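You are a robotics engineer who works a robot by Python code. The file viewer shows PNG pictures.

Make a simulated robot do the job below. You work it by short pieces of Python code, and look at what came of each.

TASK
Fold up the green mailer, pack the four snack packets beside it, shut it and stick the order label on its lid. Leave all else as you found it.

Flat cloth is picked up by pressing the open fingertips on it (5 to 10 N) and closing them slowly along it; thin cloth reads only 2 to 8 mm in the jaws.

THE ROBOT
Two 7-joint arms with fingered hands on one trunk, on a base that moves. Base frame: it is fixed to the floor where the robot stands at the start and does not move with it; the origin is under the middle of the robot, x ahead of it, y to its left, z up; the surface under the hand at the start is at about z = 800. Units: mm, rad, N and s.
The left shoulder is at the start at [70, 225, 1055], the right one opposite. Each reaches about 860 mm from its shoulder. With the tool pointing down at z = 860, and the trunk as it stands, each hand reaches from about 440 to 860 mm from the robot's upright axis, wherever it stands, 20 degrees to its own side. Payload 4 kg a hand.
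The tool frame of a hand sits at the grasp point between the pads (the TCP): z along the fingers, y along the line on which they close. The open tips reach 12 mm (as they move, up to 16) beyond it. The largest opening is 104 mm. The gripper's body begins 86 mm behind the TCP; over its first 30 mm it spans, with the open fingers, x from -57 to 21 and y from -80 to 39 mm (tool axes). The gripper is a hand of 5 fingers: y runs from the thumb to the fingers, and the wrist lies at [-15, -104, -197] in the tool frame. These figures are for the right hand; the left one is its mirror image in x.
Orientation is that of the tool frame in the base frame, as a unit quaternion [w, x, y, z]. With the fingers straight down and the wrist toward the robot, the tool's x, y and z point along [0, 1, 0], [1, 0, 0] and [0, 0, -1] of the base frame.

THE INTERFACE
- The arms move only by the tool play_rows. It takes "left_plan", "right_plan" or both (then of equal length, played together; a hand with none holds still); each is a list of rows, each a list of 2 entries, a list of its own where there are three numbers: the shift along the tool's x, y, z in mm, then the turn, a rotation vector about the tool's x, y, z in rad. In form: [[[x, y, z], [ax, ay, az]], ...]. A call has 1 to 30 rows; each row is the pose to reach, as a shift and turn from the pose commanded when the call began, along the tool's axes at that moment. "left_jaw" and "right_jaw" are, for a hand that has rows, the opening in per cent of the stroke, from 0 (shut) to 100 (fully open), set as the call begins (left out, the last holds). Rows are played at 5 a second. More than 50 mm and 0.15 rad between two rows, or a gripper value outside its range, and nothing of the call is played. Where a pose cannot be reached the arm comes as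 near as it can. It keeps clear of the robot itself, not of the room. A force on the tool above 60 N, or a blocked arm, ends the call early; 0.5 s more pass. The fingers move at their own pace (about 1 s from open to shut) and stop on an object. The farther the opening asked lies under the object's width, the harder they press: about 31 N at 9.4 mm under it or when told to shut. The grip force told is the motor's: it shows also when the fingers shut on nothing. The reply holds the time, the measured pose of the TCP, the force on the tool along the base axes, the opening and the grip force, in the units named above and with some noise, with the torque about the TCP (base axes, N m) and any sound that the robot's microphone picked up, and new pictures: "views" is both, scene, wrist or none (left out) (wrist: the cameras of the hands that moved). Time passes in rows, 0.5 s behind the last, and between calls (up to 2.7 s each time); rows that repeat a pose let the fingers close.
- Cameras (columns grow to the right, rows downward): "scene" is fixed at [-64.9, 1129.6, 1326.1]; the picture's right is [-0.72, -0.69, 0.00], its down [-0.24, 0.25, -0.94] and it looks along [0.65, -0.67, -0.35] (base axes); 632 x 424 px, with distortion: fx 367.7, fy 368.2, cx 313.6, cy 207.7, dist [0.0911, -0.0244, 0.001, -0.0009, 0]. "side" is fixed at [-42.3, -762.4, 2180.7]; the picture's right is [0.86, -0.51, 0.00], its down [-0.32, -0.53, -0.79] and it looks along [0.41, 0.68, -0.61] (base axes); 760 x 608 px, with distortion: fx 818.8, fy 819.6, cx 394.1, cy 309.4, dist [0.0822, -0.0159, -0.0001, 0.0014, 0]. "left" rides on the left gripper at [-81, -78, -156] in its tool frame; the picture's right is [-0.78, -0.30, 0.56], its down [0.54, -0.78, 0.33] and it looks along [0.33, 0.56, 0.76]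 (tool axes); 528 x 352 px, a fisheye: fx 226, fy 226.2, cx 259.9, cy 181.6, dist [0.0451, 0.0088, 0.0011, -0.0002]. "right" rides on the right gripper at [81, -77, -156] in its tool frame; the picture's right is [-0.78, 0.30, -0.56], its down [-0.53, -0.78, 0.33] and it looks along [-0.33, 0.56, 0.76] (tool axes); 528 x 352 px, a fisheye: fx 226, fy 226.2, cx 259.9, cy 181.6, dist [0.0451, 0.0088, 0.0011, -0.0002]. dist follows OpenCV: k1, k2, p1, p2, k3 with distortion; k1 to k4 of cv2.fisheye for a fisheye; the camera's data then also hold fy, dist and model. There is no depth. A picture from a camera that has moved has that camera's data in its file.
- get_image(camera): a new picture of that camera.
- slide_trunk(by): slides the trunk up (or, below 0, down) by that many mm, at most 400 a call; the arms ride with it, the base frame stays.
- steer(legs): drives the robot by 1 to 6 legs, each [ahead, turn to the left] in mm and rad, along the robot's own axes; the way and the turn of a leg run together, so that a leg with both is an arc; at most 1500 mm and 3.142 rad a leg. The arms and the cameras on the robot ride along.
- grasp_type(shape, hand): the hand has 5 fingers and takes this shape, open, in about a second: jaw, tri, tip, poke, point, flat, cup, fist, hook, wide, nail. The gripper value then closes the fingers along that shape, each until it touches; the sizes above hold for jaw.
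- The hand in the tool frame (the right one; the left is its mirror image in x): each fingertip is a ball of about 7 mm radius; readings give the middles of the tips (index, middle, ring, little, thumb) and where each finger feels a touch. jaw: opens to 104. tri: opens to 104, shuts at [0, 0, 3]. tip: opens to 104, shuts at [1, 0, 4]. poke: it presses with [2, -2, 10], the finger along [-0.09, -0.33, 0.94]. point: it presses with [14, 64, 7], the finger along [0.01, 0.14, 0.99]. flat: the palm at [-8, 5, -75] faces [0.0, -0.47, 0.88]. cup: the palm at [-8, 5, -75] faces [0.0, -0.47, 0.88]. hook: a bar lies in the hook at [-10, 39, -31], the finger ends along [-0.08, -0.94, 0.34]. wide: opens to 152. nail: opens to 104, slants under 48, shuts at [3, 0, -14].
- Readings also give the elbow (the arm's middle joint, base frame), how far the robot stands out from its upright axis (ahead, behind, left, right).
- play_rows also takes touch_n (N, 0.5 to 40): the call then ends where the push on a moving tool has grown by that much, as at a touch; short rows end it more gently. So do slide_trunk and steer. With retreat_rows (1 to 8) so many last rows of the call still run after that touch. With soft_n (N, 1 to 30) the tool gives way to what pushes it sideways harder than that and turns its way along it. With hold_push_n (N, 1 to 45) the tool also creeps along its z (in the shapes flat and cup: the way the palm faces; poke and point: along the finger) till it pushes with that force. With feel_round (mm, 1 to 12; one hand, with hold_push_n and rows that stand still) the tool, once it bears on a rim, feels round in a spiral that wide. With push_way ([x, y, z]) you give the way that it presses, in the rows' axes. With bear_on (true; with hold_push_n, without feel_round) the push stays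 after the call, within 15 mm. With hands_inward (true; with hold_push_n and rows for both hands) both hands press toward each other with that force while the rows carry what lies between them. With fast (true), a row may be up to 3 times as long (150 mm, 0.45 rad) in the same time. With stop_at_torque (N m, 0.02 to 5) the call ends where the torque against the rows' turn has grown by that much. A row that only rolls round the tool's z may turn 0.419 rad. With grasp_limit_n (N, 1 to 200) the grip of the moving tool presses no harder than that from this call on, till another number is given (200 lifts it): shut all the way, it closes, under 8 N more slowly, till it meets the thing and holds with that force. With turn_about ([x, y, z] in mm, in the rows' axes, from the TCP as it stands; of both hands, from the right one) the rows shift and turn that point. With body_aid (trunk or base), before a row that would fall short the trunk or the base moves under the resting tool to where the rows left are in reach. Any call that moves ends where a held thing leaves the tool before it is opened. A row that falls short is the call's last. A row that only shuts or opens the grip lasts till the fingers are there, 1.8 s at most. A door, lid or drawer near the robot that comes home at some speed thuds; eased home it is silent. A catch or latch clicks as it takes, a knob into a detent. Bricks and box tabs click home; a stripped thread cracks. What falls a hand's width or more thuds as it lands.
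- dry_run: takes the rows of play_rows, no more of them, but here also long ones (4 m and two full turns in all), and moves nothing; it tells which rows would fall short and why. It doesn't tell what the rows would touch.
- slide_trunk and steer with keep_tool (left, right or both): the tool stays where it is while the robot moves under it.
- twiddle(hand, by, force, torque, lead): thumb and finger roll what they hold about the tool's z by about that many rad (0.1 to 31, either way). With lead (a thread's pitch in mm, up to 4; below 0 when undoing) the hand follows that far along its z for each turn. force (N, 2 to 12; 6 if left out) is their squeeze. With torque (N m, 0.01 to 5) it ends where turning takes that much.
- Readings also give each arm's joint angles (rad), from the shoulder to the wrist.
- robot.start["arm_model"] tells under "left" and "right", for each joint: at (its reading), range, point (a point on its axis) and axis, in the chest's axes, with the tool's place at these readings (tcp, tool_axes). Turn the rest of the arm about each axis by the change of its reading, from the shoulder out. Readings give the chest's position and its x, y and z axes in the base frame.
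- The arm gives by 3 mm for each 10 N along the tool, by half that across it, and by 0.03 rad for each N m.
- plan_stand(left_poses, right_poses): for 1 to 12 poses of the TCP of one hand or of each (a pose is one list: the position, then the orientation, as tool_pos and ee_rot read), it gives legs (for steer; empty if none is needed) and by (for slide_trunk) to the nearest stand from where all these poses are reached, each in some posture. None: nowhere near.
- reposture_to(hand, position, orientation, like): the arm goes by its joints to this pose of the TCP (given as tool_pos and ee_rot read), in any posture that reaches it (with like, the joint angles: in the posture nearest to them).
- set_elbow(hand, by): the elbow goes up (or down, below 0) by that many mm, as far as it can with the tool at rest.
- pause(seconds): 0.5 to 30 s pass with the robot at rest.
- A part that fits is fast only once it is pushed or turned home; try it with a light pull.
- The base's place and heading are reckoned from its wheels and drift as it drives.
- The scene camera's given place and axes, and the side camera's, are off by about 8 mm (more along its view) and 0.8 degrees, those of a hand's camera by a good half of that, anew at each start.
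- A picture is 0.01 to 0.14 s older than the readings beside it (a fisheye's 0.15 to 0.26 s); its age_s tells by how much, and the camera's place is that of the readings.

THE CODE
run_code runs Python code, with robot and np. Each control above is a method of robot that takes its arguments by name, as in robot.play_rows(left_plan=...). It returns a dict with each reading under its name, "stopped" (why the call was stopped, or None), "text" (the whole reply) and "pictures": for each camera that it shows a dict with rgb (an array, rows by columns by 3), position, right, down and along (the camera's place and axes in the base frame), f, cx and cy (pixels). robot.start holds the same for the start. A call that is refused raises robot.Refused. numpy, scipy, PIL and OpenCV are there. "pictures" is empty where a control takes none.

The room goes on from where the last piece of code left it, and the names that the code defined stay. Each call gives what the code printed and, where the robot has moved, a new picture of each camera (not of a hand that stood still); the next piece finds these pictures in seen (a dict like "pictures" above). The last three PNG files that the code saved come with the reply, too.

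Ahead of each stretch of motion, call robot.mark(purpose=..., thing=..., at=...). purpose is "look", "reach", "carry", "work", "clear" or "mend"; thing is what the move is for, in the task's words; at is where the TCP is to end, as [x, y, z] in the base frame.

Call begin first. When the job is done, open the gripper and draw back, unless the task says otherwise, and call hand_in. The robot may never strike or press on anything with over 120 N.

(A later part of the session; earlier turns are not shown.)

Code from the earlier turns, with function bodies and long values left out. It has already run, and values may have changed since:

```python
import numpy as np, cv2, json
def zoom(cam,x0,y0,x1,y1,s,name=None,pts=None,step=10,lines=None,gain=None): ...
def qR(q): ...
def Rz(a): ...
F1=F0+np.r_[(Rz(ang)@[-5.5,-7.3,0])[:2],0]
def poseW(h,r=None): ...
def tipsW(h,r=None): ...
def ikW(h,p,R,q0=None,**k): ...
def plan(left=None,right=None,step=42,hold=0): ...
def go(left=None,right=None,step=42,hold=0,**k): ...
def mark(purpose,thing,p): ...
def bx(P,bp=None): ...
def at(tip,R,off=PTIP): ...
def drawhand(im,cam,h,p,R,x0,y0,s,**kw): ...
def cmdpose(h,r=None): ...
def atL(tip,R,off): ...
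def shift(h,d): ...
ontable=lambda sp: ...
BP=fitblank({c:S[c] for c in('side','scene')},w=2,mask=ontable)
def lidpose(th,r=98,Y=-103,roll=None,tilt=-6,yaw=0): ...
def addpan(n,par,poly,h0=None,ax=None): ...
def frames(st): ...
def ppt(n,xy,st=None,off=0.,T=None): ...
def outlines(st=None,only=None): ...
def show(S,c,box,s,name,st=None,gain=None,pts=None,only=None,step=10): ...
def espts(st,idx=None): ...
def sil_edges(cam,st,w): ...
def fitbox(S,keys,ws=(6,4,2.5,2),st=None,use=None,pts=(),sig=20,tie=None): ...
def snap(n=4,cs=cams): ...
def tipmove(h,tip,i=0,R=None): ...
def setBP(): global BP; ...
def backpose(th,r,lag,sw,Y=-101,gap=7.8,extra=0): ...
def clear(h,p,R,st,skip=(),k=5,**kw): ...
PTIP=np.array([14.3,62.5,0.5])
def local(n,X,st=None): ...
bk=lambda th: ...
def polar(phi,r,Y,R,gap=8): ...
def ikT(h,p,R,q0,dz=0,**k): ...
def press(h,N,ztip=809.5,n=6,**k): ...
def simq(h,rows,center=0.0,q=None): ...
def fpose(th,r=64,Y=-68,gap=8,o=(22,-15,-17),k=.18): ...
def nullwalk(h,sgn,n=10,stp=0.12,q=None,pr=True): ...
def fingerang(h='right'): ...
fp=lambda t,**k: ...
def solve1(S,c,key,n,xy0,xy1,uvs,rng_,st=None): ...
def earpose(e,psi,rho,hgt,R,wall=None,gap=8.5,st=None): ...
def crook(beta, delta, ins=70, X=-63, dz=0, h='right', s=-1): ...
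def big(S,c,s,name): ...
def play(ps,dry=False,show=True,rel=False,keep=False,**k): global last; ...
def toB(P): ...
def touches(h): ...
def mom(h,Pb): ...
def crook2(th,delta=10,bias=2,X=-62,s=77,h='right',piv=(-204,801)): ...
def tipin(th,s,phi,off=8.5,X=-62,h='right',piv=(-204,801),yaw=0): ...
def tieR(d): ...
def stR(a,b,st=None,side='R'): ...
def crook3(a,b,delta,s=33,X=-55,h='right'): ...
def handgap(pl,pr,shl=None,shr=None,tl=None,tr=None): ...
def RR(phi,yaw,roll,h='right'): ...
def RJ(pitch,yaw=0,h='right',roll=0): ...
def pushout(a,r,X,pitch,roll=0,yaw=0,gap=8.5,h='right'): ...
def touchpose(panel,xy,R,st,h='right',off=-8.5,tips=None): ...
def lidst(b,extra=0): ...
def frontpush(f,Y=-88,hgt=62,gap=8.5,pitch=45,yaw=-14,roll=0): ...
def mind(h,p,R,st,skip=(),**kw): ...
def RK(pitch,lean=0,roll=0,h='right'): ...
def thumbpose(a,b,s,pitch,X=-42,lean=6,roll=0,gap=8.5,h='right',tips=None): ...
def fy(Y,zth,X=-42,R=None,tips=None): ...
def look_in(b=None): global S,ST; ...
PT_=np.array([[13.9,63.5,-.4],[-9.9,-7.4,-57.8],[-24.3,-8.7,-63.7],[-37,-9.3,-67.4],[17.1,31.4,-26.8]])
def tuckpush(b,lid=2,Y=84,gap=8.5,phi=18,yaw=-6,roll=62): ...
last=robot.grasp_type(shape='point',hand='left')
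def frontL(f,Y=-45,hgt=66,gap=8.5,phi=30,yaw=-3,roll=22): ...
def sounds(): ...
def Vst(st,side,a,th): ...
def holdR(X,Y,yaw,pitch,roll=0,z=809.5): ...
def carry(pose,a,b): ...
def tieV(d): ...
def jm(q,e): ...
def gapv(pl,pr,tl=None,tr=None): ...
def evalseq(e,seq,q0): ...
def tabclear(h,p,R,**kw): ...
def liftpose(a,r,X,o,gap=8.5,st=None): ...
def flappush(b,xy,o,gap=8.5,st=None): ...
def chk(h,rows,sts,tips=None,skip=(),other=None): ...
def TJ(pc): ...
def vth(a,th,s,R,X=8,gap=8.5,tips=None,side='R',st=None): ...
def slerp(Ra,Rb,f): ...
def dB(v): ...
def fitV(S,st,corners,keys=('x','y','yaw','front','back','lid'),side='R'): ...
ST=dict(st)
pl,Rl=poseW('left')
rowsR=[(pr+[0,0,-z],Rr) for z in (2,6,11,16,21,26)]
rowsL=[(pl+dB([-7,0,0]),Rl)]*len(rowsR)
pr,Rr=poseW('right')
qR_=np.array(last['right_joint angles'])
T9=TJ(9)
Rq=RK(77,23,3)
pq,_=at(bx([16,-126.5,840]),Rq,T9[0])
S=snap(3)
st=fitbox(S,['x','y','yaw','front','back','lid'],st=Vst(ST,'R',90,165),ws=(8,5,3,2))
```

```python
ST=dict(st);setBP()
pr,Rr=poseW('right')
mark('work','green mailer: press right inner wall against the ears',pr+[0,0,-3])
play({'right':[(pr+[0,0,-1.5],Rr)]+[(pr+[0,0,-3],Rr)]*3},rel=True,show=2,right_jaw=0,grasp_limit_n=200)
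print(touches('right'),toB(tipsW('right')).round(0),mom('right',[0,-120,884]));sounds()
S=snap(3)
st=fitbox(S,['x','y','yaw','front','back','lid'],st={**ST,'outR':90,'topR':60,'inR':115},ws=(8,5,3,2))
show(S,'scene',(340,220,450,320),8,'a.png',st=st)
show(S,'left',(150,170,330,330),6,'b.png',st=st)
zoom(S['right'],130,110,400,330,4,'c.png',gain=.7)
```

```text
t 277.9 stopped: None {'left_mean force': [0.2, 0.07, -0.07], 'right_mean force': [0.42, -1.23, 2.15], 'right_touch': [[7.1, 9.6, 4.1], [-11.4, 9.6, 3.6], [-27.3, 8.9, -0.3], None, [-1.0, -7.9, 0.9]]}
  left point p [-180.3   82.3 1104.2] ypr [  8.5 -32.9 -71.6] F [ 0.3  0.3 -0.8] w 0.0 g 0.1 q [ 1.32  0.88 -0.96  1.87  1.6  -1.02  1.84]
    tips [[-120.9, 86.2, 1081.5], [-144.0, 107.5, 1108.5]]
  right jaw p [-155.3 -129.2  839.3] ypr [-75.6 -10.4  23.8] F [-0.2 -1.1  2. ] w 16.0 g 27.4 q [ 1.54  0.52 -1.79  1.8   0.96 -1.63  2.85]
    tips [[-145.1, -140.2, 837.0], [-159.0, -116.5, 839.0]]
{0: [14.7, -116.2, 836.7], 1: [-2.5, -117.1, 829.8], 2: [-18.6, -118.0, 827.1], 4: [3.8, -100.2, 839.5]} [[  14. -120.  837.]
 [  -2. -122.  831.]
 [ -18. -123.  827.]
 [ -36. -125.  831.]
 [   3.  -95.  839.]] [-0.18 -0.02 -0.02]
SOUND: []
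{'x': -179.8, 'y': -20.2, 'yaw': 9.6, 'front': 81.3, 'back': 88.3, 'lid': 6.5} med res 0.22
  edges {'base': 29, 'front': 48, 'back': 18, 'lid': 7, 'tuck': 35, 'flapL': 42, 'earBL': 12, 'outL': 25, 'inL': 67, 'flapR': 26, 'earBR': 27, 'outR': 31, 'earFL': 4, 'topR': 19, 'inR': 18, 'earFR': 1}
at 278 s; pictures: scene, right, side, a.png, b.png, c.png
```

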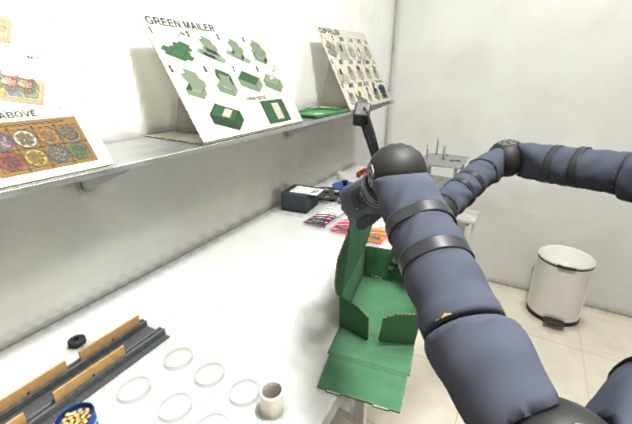

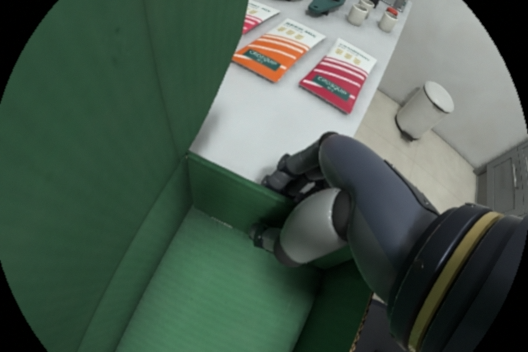

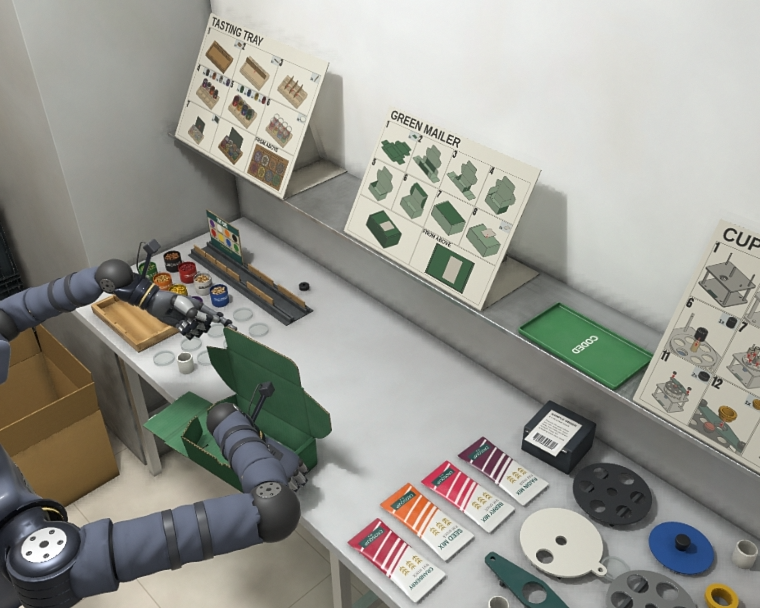

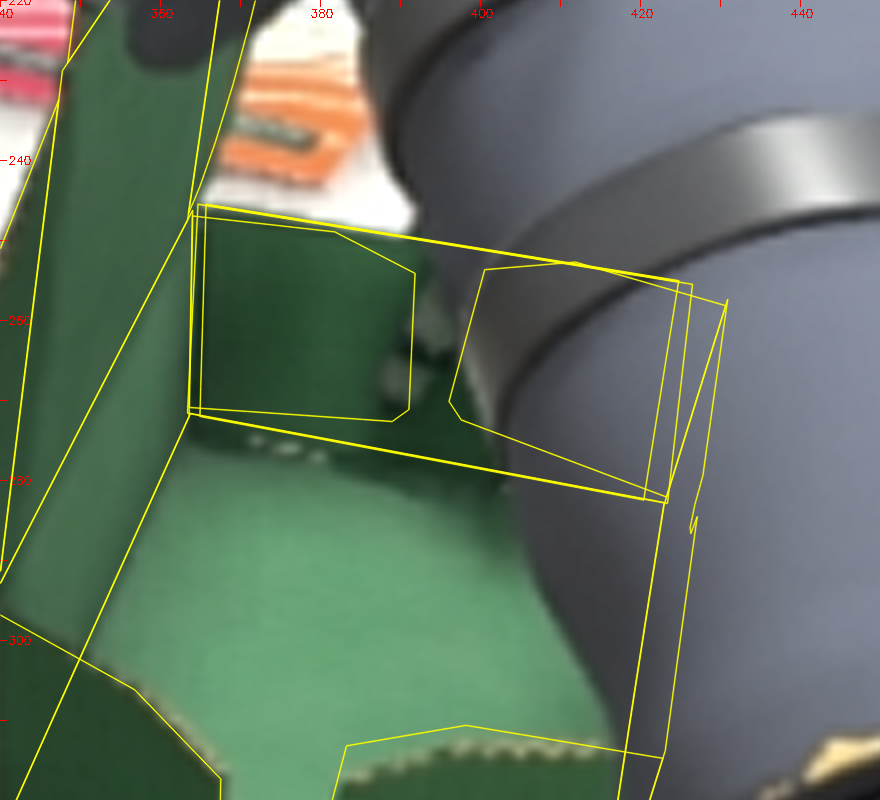

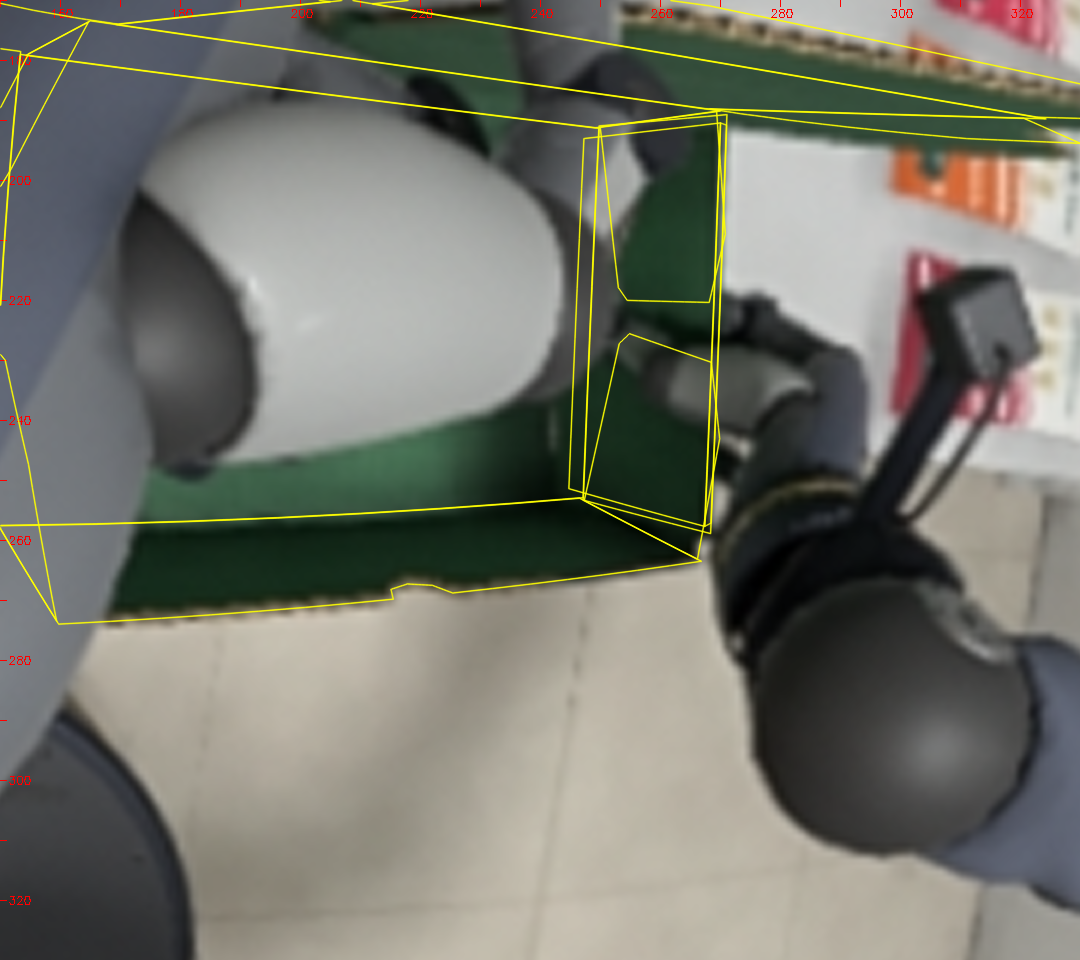

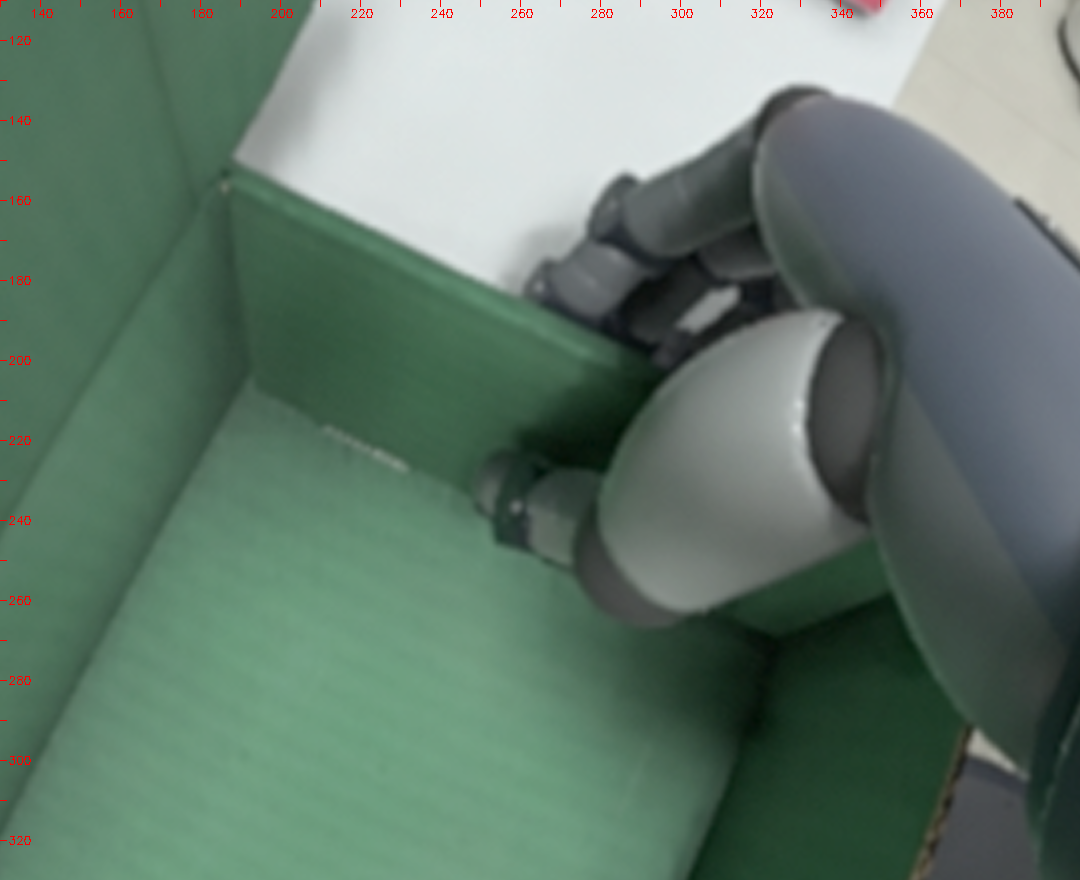

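```python
ST=dict(st);setBP()
print(toB(tipsW('right')).round(1),touches('right'))
S=snap(8)
zoom(S['right'],170,135,260,240,10,'a.png',gain=.6)
zoom(S['scene'],355,235,415,295,14,'b.png',gain=.55)
zoom(S['left'],225,200,290,280,12,'c.png',gain=.5)
```

```text
[[  14.1 -124.   837. ]
 [  -2.2 -124.9  830.9]
 [ -17.9 -125.4  826.9]
 [ -36.  -126.9  831.2]
 [   4.3  -98.4  839. ]] {0: [14.8, -120.1, 836.7], 1: [-2.4, -120.2, 829.8], 2: [-18.6, -120.4, 827.1], 4: [4.6, -103.6, 839.5]}
at 278 s; pictures: a.png, b.png, c.png
```

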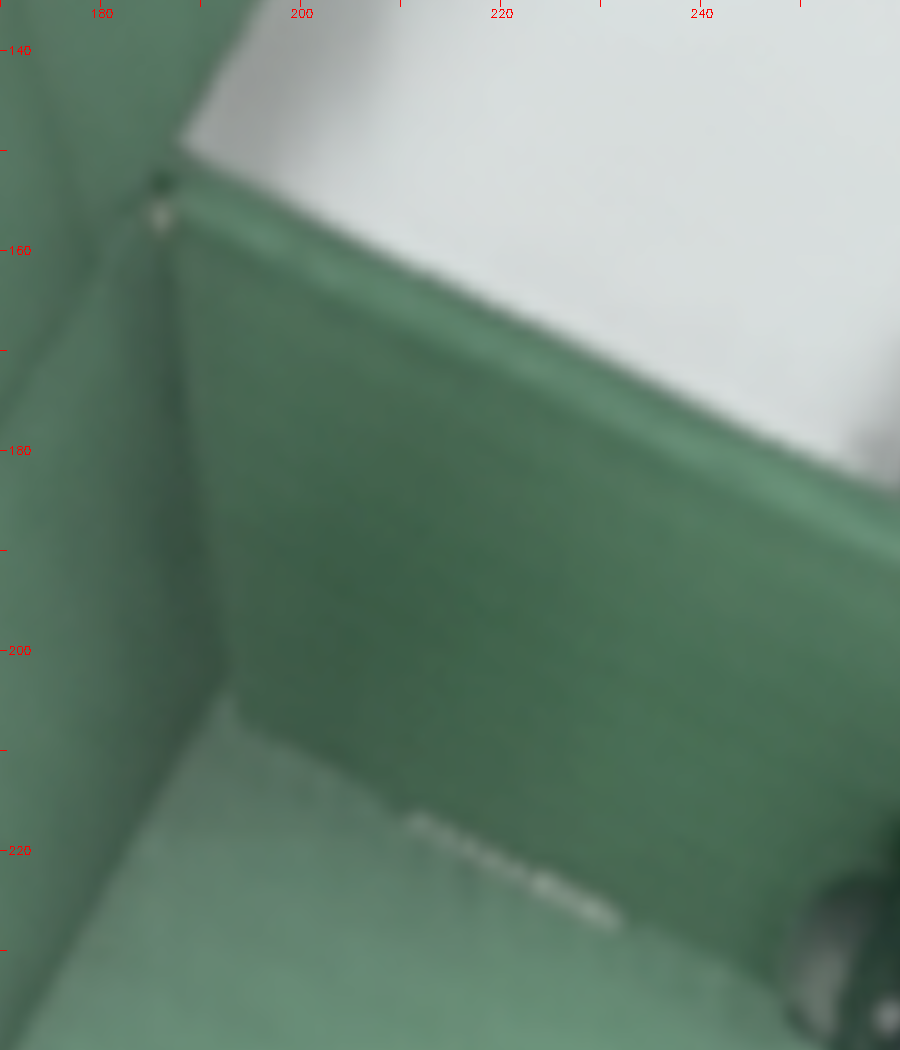

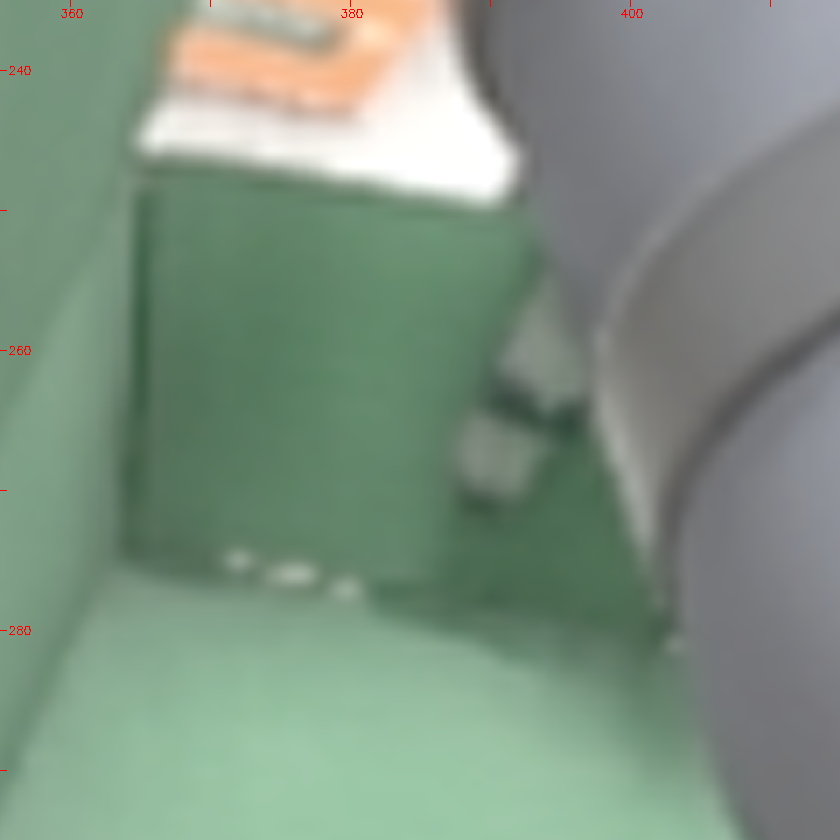

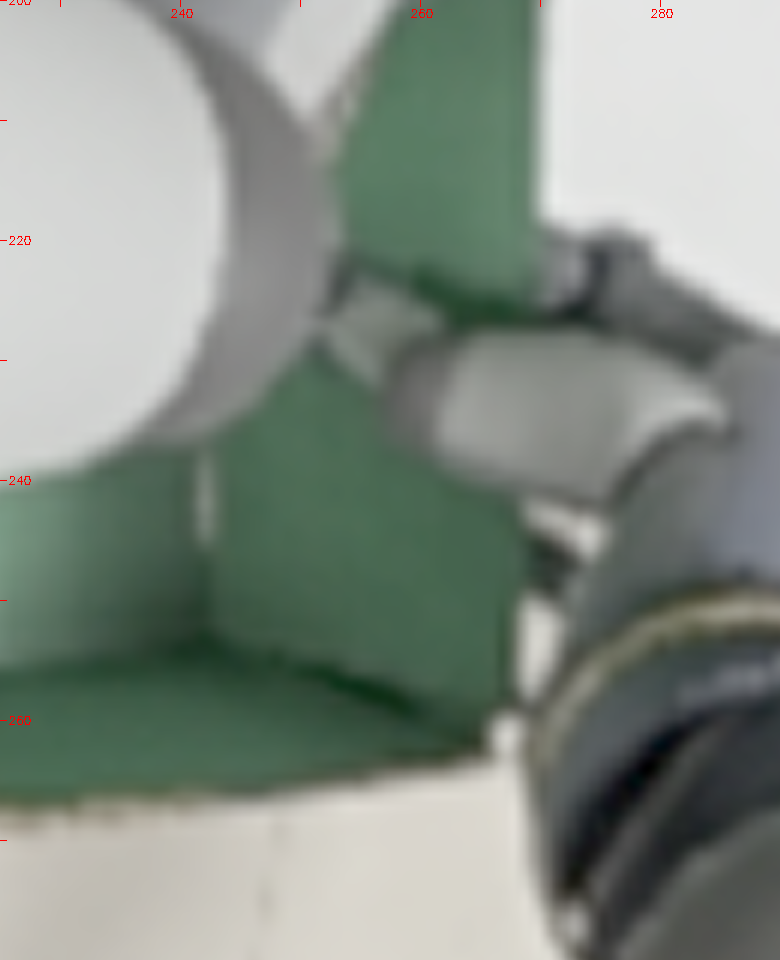

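```python
pr,Rr=poseW('right')
tg=pr+dB([0,6,0])
mark('mend','green mailer: ease the right inner wall, hold the side against the back ear',tg)
d=dB([0,np.cos(.55),-np.sin(.55)])
play({'right':[(pr+dB([0,3,0]),Rr)]+[(tg,Rr)]*7},rel=True,show=2,right_jaw=0,grasp_limit_n=5,hold_push_n=4.3,push_way=[float(v) for v in Rr.T@d],bear_on=True)
print(touches('right'),toB(tipsW('right')).round(0),mom('right',[0,-120.5,802]),(np.array(last['right_mean force'])@Rz(F1[2])@Rz(BP[2])).round(2));sounds()
S=snap(3)
st=fitbox(S,['x','y','yaw','front','back','lid'],st={**ST,'outR':90,'topR':70,'inR':85},ws=(8,5,3,2))
show(S,'scene',(340,220,450,320),8,'a.png',st=st)
zoom(S['right'],130,110,400,330,4,'c.png',gain=.7)
```

```text
t 279.7 stopped: None {'left_mean force': [-0.11, 0.0, 0.06], 'right_mean force': [0.2, -1.45, 2.71], 'right_still pressing with': 4.3, 'right_touch': [[5.9, 9.7, 4.8], [-11.2, 8.4, 3.9], [-27.5, 7.7, 1.8], None, [0.7, -10.2, 3.6]]}
  left point p [-180.3   82.2 1104.2] ypr [  8.5 -32.9 -71.6] F [-0.2 -0.7 -0.3] w 0.0 g 0.0 q [ 1.32  0.88 -0.96  1.87  1.6  -1.02  1.84]
    tips [[-120.9, 86.1, 1081.5], [-144.1, 107.5, 1108.5]]
  right jaw p [-156.1 -121.7  838.9] ypr [-75.5 -10.6  24. ] F [ 0. -2.  4.] w 18.9 g 4.9 q [ 1.54  0.51 -1.78  1.79  0.96 -1.63  2.86]
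    tips [[-145.6, -133.5, 835.2], [-158.1, -105.8, 839.5]]
{0: [14.4, -112.5, 835.2], 1: [-1.7, -111.4, 829.4], 2: [-17.5, -111.2, 824.9], 4: [7.6, -93.3, 837.8]} [[  15. -117.  835.]
 [  -1. -118.  829.]
 [ -17. -118.  825.]
 [ -35. -119.  831.]
 [   7.  -88.  839.]] [ 0.08 -0.07 -0.  ] [-0.39 -1.41  2.71]
SOUND: []
{'x': -176.8, 'y': -12.4, 'yaw': 7.8, 'front': 81.8, 'back': 88.5, 'lid': 6.1} med res 0.24
  edges {'base': 34, 'front': 50, 'back': 18, 'lid': 7, 'tuck': 37, 'flapL': 43, 'earBL': 13, 'outL': 19, 'inL': 67, 'flapR': 28, 'earBR': 25, 'outR': 35, 'earFL': 7, 'topR': 20, 'inR': 14, 'earFR': 3}
at 280 s; pictures: scene, right, side, a.png, c.png
```

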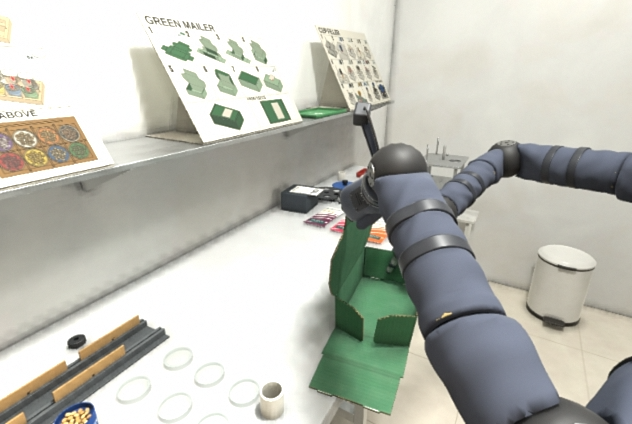

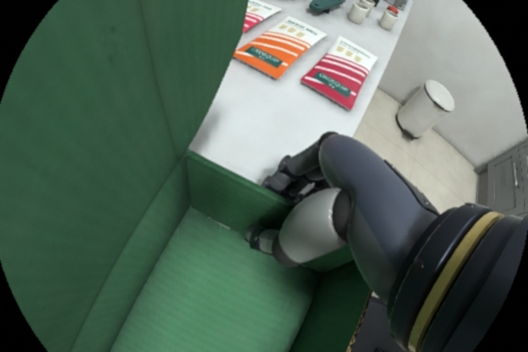

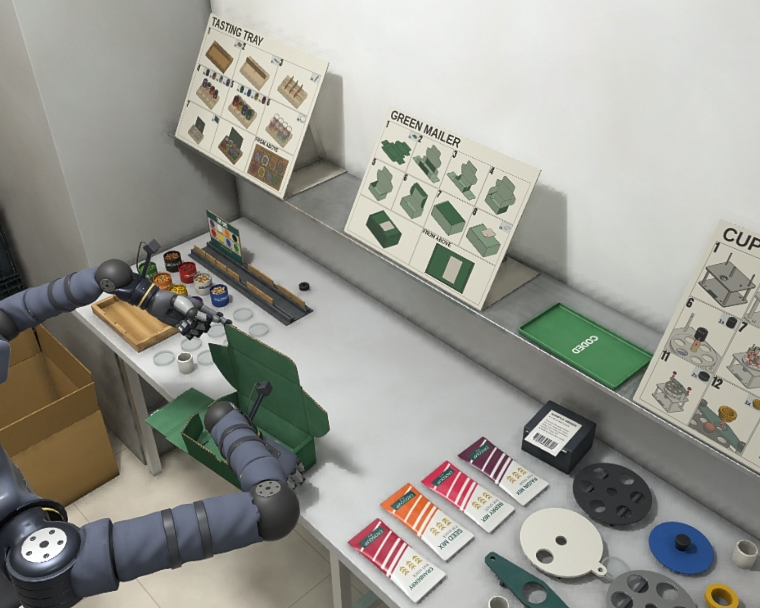

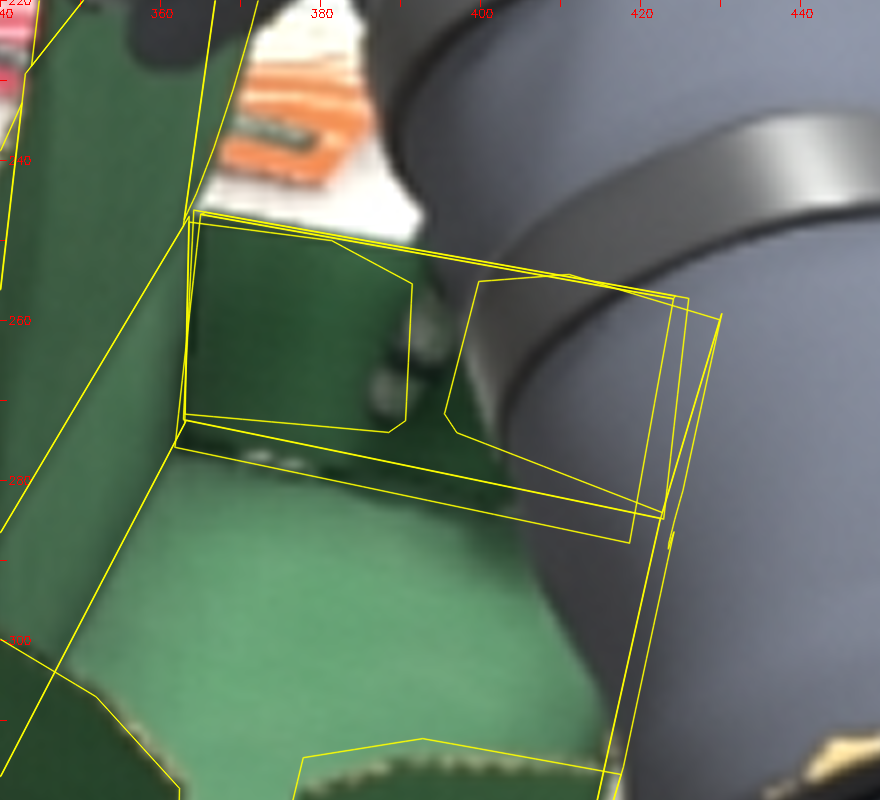

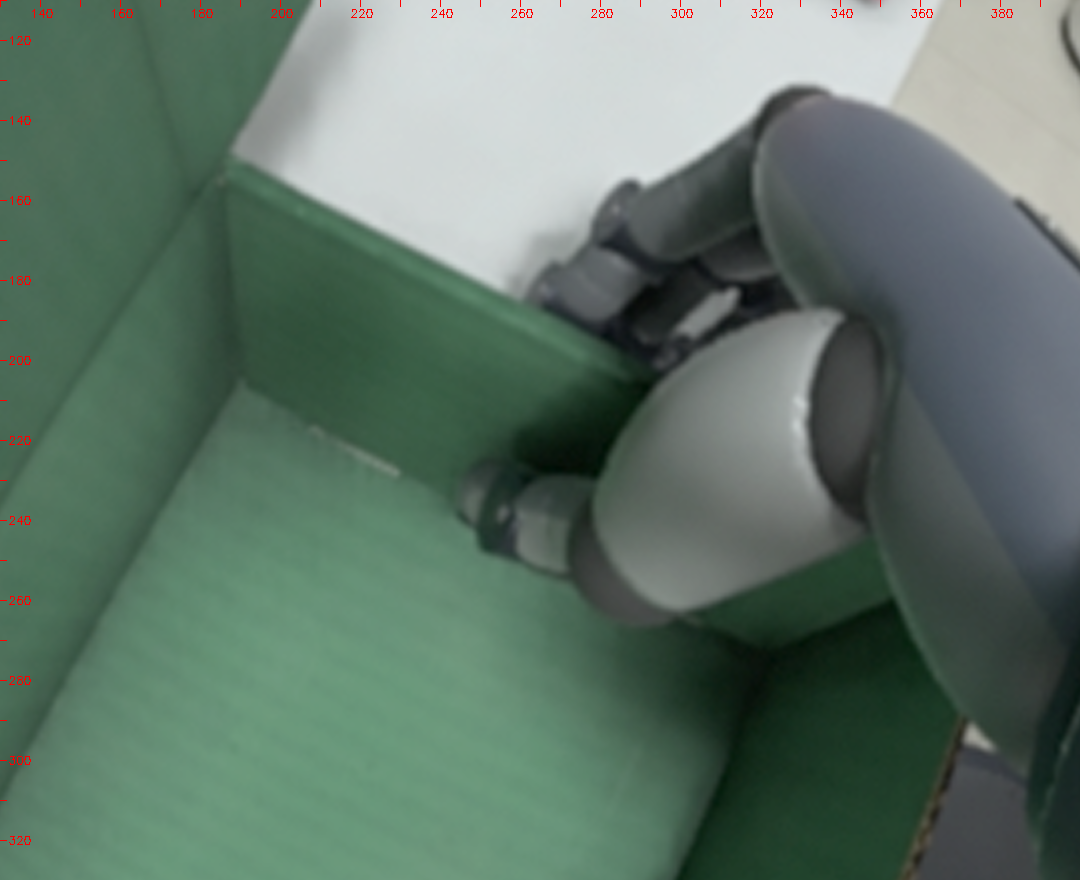

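```python
st.update(topR=80,inR=83,earFR=90,earBR=90);ST=dict(st);setBP()
pl,Rl=poseW('left');print(toB(tipsW('left'))[0])
oE=dict(hgt=66,phi=17,yaw=-3,roll=34)
wayG=[(pl+dB([5,40,3]),Rl),atL(bx([20,150,1060]),RR(18,0,52,'left'),PTIP),atL(bx([-88,66,950]),RR(17,0,42,'left'),PTIP),atL(bx([-108,-25,882]),RR(17,-1,36,'left'),PTIP),frontL(82,Y=-84,gap=15,**oE)]
psG=plan(left=wayG,step=46)
Q_=simq('left',psG['left']);J=[round(jm(q,e),2) for q,e,_ in Q_];C=[mind('left',p,R,ST,tips=PT_) for p,R in psG['left']]
print(J,[round(c[0]) for c in C],[round(gapv((p,R),poseW('right'),tl=PT_)) for p,R in psG['left']])
assert min(J)>.1 and min(c[0] for c in C[1:])>3
mark('reach','green mailer: front wall',wayG[-1][0])
play(psG,rel=True,show=2)
print(touches('right'))
S=snap(3)
st=fitbox(S,['x','y','yaw','front','back','lid'],st={**ST,'back':86,'lid':4},ws=(8,5,3,2))
show(S,'scene',(320,200,450,340),7,'a.png',st=st)
zoom(S['left'],180,10,400,200,5,'c.png',gain=.7)
```

```text
[  68.65   89.98 1081.51]
[0.65, 0.63, 0.52, 0.39, 0.27, 0.18, 0.14, 0.16, 0.19, 0.25, 0.22, 0.2] [4, 26, 56, 80, 106, 93, 63, 35, 15, 11, 8, 5] [163, 185, 181, 156, 129, 105, 89, 78, 69, 57, 43, 36]
t 282.6 stopped: None {'right_still pressing with': 4.3, 'right_touch': [[5.0, 9.3, 5.2], [-10.8, 9.9, 4.7], None, None, [-0.1, -10.1, 1.7]]}
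  left point p [-309.3 -118.1  910.3] ypr [ 14.6 -56.1 -73.1] F [ 0.   0.1 -0.2] w 0.0 g 0.1 q [ 0.9   0.46 -1.19  2.14  0.77 -1.07  2.75]
    tips [[-264.0, -111.1, 866.1], [-278.1, -89.1, 898.3]]
  right jaw p [-157.  -119.7  838.3] ypr [-75.4 -10.6  24.1] F [ 1.2 -2.4  5.2] w 18.0 g 4.6 q [ 1.53  0.5  -1.78  1.79  0.96 -1.63  2.86]
    tips [[-147.7, -131.1, 835.2], [-159.0, -103.8, 838.9]]
{0: [12.8, -116.8, 833.9], 1: [-1.8, -118.1, 827.9], 4: [4.5, -98.8, 838.6]}
{'x': -177.0, 'y': -8.7, 'yaw': 7.7, 'front': 83.3, 'back': 88.3, 'lid': 6.1} med res 0.39
  edges {'base': 51, 'front': 37, 'back': 18, 'lid': 6, 'tuck': 60, 'flapL': 43, 'earBL': 14, 'inL': 46, 'flapR': 46, 'earBR': 10, 'outR': 45, 'earFL': 16, 'outL': 21, 'earFR': 10, 'topR': 27, 'inR': 10}
at 283 s; pictures: scene, left, side, a.png, c.png
```

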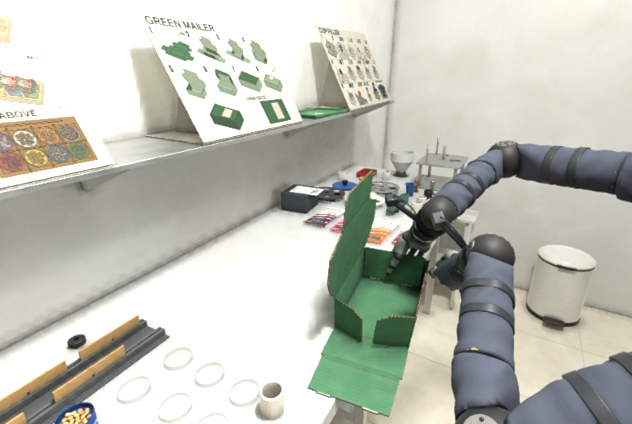

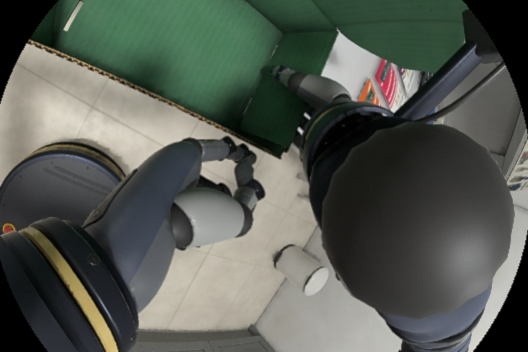

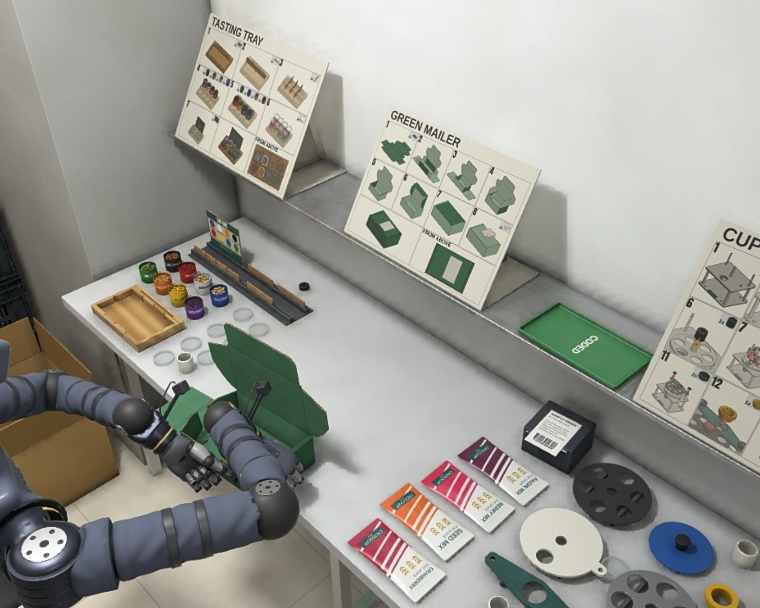

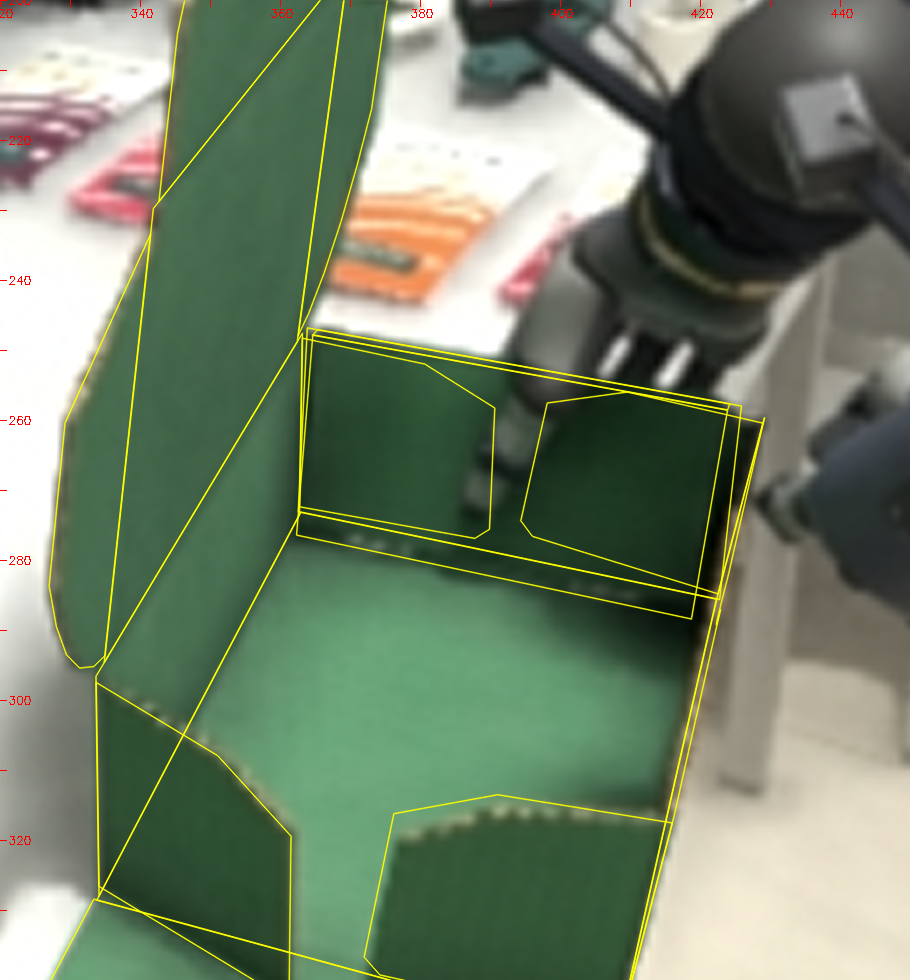

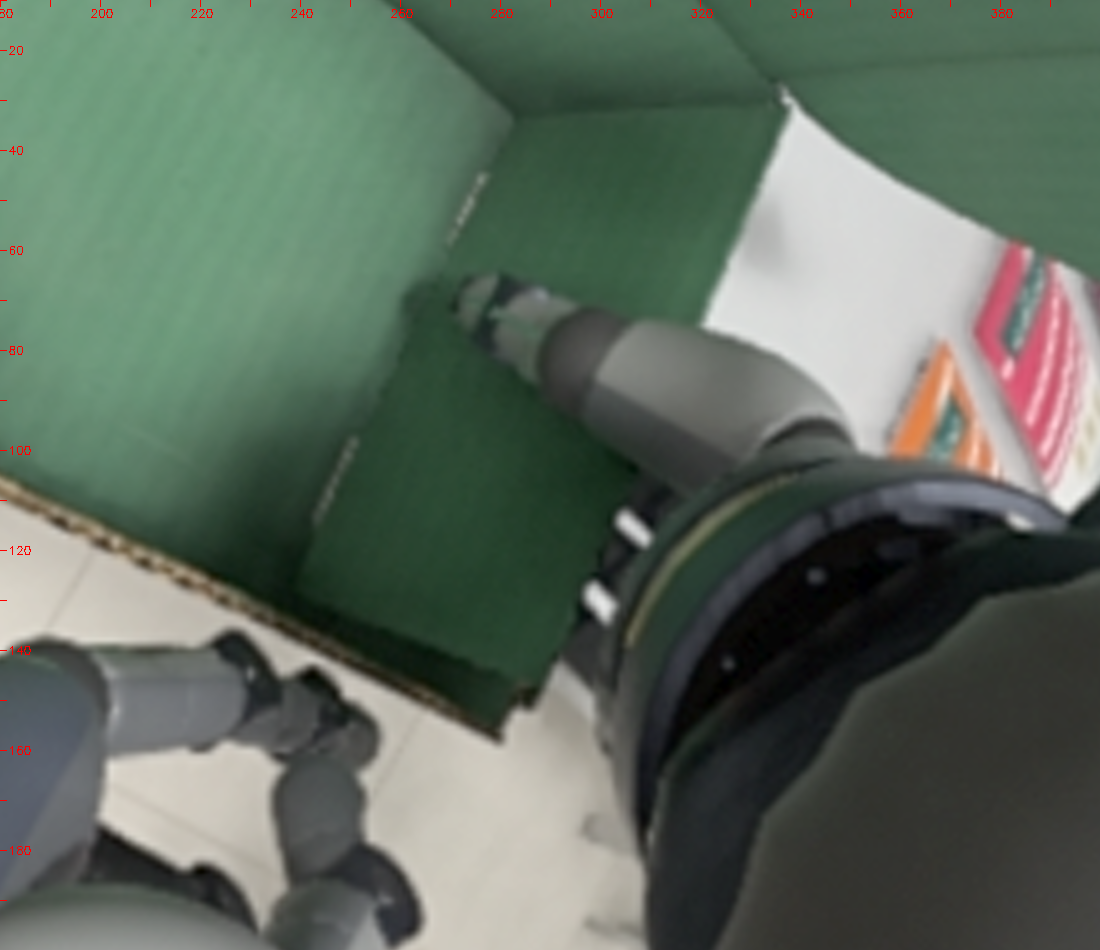

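```python
ST=dict(st);setBP()
w=[frontL(90,Y=-84,**oE)]
print(handgap(w[0],poseW('right'),tl=PT_))
mark('work','green mailer: push front wall upright',w[-1][0])
go(left=w,step=6,hold=2,rel=True,show=2,touch_n=7)
print(touches('left'),touches('right'));sounds()
S=snap(3)
st=fitbox(S,['x','y','yaw','front','back','lid'],st={**ST,'front':88},ws=(6,4,3,2))
show(S,'scene',(320,200,450,340),7,'a.png',st=st)
zoom(S['left'],180,10,400,200,5,'c.png',gain=.7)
```

```text
th/wrist 25
t 284.2 stopped: None {'left_mean force': [-3.98, -0.02, 0.16], 'left_touch': [[-20.2, 63.1, -18.3], None, None, None, None], 'right_mean force': [2.99, 0.06, 2.99], 'right_still pressing with': 4.3, 'right_touch': [[5.8, 9.6, 5.7], [-10.5, 8.1, 4.2], None, None, [0.4, -9.9, 3.3]]}
  left point p [-298.5 -108.8  912.2] ypr [ 15.6 -56.5 -72.9] F [-3.7  0.4  0.2] w 96.1 g 0.0 q [ 0.9   0.48 -1.18  2.13  0.81 -1.05  2.72]
    tips [[-254.9, -101.0, 869.0], [-267.7, -79.3, 900.0]]
  right jaw p [-155.6 -117.3  837.3] ypr [-75.6 -10.6  24.1] F [ 3.2 -2.1  2.1] w 15.2 g 4.5 q [ 1.53  0.49 -1.78  1.78  0.96 -1.63  2.86]
    tips [[-145.4, -129.4, 833.1], [-157.6, -101.4, 837.9]]
{0: [-80.5, -63.9, 873.2]} {0: [15.3, -118.4, 832.7], 1: [-0.4, -117.7, 827.8], 4: [7.2, -100.0, 836.3]}
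SOUND: []
{'x': -165.9, 'y': -4.8, 'yaw': 4.0, 'front': 78.5, 'back': 88.4, 'lid': 6.0} med res 0.32
  edges {'base': 20, 'front': 14, 'back': 18, 'lid': 7, 'tuck': 61, 'flapL': 43, 'earBL': 15, 'outL': 19, 'inL': 47, 'flapR': 55, 'earBR': 10, 'outR': 44, 'earFL': 9, 'earFR': 3, 'topR': 30, 'inR': 11}
at 284 s; pictures: scene, right, left, side, a.png, c.png
```

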